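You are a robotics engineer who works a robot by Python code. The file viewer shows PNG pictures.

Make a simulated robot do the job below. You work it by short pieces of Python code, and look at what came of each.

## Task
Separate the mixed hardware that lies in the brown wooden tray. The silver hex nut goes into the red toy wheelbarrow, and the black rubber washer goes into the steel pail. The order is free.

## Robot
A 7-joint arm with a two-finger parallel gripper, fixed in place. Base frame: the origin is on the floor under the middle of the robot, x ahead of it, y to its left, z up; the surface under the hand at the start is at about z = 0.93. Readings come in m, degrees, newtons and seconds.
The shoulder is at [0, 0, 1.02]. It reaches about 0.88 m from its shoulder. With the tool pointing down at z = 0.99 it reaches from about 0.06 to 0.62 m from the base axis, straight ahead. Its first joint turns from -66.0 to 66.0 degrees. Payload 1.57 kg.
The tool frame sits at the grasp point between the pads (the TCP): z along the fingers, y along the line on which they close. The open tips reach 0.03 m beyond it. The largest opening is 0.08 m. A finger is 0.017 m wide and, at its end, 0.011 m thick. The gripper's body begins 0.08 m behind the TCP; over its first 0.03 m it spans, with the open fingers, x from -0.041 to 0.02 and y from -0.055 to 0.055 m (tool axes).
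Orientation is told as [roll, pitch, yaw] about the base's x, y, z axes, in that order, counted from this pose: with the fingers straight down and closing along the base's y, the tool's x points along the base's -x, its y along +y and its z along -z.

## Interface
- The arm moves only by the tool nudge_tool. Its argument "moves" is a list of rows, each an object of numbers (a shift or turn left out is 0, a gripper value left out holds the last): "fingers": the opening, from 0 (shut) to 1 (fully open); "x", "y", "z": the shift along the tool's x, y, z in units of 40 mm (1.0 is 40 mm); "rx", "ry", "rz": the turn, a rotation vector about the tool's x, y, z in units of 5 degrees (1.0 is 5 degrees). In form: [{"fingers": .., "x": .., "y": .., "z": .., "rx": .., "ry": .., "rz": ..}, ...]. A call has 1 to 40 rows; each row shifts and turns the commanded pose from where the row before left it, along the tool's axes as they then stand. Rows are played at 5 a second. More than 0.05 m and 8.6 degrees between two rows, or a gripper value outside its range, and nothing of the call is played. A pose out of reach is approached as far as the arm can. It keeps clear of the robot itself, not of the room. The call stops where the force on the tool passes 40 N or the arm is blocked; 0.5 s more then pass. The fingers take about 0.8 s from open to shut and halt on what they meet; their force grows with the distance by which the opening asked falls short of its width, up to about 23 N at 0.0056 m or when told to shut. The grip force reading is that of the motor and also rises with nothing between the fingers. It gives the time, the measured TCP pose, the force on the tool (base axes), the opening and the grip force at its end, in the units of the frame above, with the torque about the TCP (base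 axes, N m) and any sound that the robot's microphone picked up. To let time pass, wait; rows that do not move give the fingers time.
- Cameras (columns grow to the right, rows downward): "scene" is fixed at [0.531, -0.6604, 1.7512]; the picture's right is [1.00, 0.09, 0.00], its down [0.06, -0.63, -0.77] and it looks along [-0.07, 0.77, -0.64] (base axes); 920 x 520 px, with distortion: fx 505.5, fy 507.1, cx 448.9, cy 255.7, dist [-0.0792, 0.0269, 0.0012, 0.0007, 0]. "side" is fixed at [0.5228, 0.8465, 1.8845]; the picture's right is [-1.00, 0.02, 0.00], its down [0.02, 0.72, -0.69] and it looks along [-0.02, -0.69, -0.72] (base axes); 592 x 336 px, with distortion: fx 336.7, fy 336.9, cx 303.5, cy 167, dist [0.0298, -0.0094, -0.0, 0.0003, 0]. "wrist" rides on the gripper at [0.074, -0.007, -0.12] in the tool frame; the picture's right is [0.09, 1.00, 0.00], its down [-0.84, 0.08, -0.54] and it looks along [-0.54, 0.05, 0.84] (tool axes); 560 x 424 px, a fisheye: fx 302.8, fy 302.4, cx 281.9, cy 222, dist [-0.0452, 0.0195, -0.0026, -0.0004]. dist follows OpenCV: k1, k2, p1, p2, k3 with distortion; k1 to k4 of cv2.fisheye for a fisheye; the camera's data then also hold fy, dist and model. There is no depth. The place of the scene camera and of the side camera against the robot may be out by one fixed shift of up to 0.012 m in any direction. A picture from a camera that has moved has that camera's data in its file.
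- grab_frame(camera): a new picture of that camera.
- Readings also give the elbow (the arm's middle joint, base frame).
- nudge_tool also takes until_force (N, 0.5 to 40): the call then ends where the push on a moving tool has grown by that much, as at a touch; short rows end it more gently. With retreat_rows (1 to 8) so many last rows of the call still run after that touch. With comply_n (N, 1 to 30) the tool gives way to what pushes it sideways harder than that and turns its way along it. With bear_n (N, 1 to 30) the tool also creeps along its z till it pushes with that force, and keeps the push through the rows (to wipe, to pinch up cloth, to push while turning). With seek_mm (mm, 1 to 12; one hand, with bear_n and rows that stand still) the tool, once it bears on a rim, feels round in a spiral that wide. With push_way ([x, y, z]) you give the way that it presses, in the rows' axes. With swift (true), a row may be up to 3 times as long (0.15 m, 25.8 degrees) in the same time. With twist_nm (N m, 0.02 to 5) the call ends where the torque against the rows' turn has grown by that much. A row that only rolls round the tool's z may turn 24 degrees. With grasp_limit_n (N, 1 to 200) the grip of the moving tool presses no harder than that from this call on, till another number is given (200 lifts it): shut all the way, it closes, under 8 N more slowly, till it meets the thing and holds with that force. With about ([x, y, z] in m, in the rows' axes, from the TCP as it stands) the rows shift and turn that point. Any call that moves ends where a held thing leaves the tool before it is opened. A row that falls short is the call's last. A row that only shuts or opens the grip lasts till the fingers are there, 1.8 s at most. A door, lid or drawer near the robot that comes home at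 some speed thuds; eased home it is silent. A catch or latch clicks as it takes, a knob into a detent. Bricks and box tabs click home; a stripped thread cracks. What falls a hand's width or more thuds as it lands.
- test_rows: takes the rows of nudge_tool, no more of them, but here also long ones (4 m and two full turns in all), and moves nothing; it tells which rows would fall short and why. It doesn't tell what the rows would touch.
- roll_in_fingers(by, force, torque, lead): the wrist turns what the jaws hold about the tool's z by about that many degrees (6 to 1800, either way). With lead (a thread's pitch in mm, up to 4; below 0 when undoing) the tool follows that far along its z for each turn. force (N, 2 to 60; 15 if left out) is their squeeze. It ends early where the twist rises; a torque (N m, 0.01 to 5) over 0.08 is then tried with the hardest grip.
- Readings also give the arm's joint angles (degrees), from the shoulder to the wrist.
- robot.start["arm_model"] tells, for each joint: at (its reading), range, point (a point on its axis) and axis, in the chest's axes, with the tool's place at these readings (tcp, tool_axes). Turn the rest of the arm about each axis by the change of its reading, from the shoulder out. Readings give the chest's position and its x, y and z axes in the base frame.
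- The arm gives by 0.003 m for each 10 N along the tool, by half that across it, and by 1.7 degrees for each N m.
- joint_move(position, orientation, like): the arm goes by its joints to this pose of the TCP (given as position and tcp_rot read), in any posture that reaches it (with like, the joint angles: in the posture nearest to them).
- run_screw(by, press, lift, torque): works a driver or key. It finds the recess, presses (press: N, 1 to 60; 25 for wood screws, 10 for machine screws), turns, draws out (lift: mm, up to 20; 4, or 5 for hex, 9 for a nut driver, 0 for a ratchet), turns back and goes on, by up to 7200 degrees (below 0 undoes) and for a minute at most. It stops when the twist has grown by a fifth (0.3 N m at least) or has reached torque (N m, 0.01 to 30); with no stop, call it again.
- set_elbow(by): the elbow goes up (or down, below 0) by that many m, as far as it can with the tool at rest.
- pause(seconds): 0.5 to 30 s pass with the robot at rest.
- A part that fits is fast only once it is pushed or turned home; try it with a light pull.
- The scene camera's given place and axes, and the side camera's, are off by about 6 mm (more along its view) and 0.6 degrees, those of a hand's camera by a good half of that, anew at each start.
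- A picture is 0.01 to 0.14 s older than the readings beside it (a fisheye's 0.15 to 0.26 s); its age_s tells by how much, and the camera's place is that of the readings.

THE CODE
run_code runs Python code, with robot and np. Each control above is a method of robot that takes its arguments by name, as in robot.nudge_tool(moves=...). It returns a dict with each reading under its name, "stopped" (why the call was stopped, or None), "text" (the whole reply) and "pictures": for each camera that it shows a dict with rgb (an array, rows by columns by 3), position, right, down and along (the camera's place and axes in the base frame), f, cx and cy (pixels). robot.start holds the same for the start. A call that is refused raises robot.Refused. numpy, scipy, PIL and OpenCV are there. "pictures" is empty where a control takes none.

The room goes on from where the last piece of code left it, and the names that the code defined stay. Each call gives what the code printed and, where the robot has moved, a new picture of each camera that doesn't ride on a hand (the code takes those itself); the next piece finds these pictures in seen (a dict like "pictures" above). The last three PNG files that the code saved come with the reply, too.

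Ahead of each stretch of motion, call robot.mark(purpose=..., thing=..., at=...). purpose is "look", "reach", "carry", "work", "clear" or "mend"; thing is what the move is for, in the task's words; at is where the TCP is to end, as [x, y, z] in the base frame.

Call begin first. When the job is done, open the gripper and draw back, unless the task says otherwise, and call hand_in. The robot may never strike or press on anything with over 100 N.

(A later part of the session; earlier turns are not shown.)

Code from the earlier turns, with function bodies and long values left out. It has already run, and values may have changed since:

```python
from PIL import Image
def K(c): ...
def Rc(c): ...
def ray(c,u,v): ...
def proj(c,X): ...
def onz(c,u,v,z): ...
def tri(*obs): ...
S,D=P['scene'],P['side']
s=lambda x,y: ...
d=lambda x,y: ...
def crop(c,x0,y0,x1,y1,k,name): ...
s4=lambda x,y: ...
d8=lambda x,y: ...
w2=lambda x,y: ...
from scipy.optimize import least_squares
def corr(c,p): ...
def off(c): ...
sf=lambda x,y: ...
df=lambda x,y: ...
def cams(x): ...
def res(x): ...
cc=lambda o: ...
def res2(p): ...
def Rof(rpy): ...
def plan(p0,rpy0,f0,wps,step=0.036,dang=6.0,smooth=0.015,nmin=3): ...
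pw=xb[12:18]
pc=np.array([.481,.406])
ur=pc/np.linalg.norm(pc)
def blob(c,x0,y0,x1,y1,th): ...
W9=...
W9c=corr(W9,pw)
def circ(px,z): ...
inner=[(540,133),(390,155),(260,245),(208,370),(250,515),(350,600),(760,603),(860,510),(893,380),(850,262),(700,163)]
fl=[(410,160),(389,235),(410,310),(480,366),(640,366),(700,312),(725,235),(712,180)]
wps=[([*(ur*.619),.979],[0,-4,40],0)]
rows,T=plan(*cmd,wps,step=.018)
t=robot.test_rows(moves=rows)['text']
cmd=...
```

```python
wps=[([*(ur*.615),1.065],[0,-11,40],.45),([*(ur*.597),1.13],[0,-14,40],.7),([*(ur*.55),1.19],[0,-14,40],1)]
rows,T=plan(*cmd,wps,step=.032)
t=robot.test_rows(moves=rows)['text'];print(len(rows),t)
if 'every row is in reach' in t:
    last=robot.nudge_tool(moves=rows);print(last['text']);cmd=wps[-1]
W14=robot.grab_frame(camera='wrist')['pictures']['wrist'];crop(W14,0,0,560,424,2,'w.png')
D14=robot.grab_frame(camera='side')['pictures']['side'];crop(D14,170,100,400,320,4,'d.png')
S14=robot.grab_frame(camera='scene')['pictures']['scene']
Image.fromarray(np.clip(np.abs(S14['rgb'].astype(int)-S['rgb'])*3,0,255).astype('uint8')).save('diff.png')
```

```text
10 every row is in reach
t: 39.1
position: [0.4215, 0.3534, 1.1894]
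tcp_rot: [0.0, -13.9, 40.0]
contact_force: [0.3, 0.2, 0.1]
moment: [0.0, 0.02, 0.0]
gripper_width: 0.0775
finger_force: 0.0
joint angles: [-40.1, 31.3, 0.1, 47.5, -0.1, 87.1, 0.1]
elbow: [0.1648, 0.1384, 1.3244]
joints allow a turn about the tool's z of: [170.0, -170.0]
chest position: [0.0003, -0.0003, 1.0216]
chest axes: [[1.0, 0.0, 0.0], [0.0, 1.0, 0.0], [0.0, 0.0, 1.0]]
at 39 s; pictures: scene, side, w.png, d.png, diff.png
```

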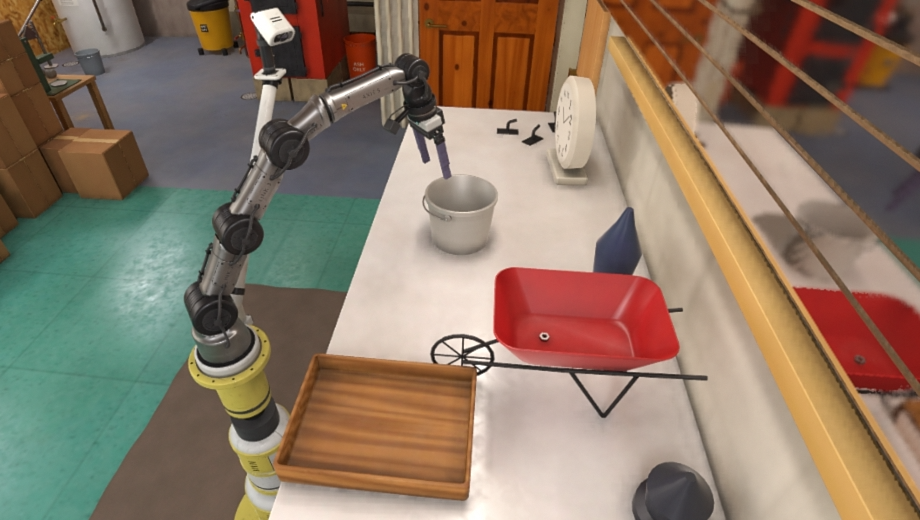

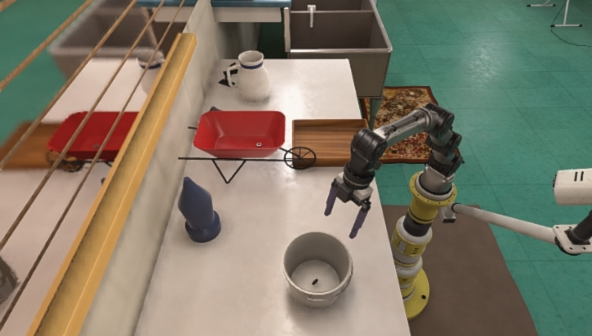

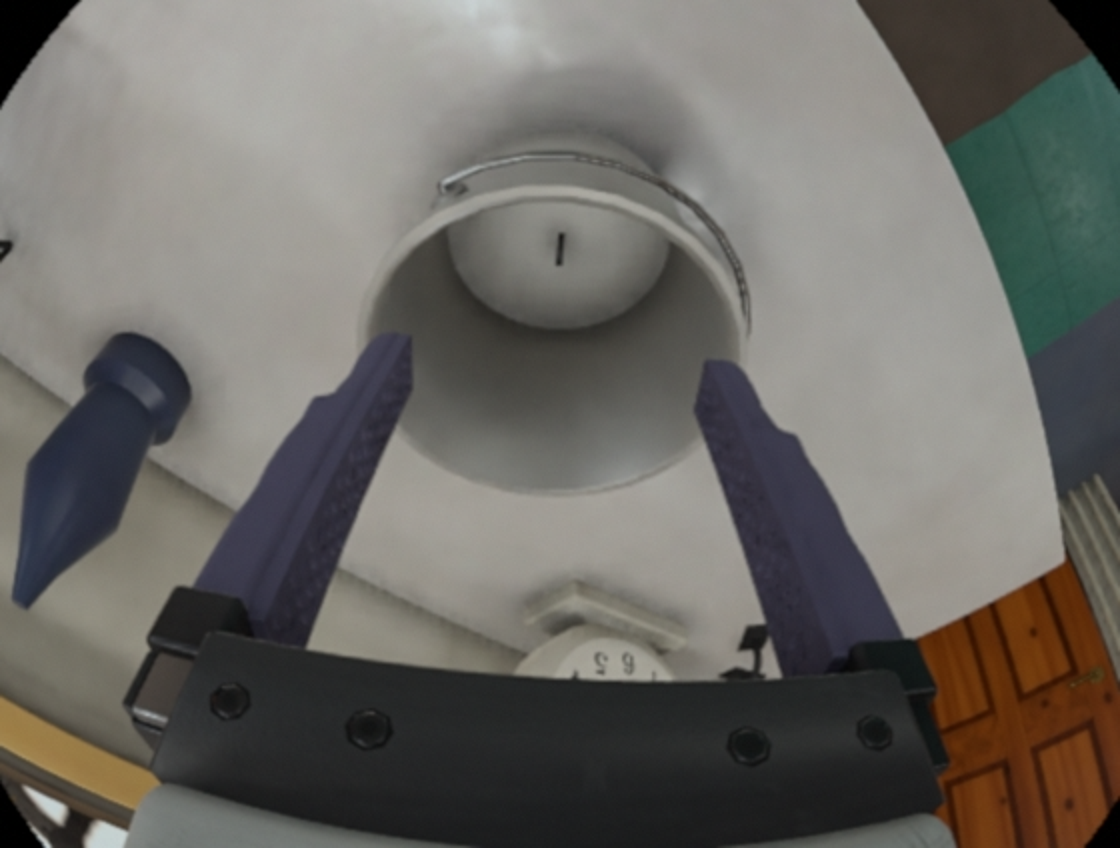

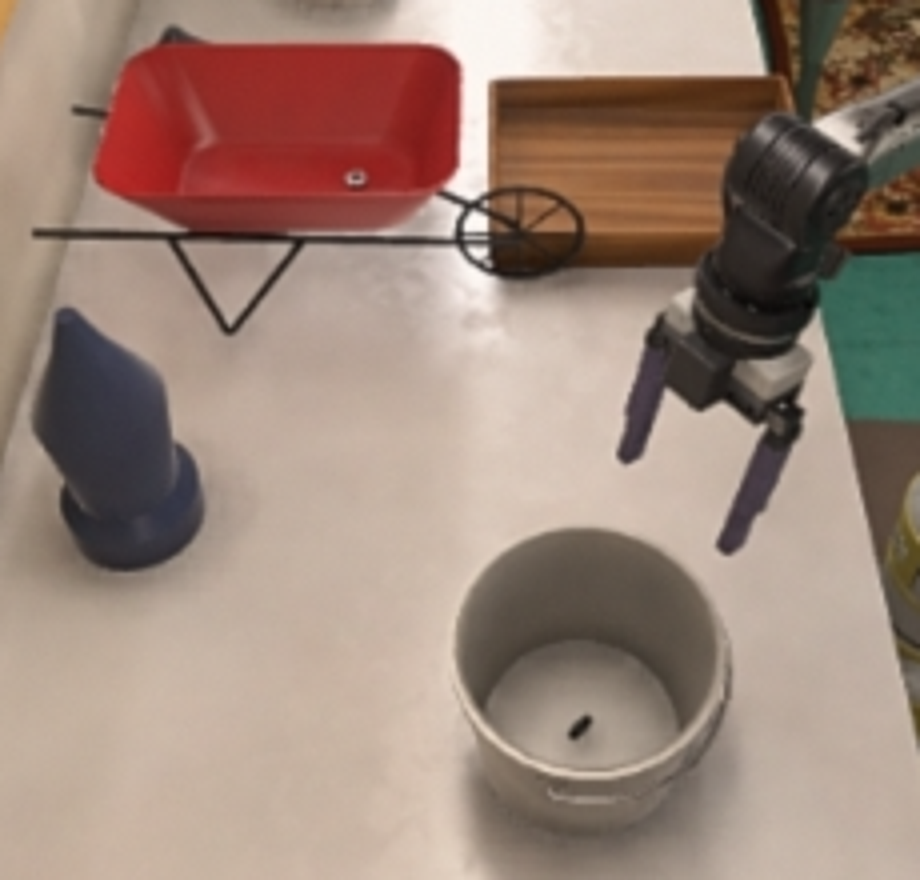

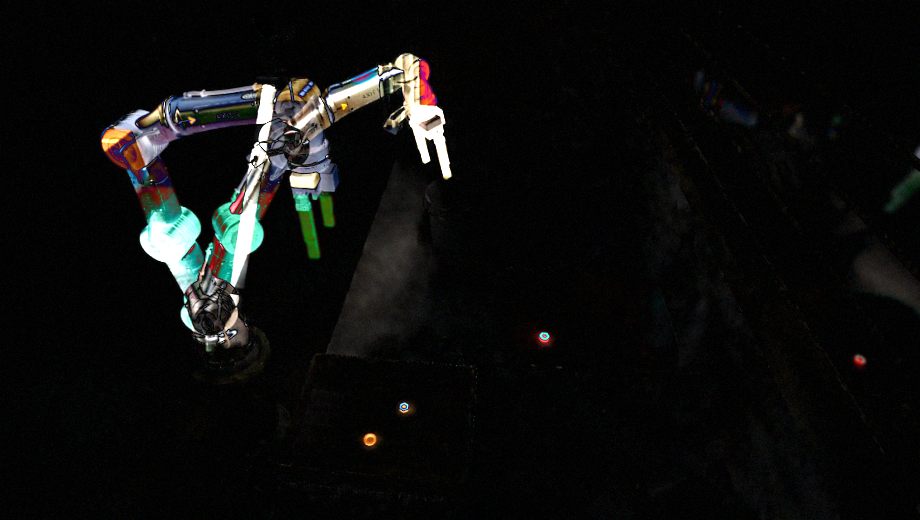

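Request:
hand_in()

```text
Handed in.
```

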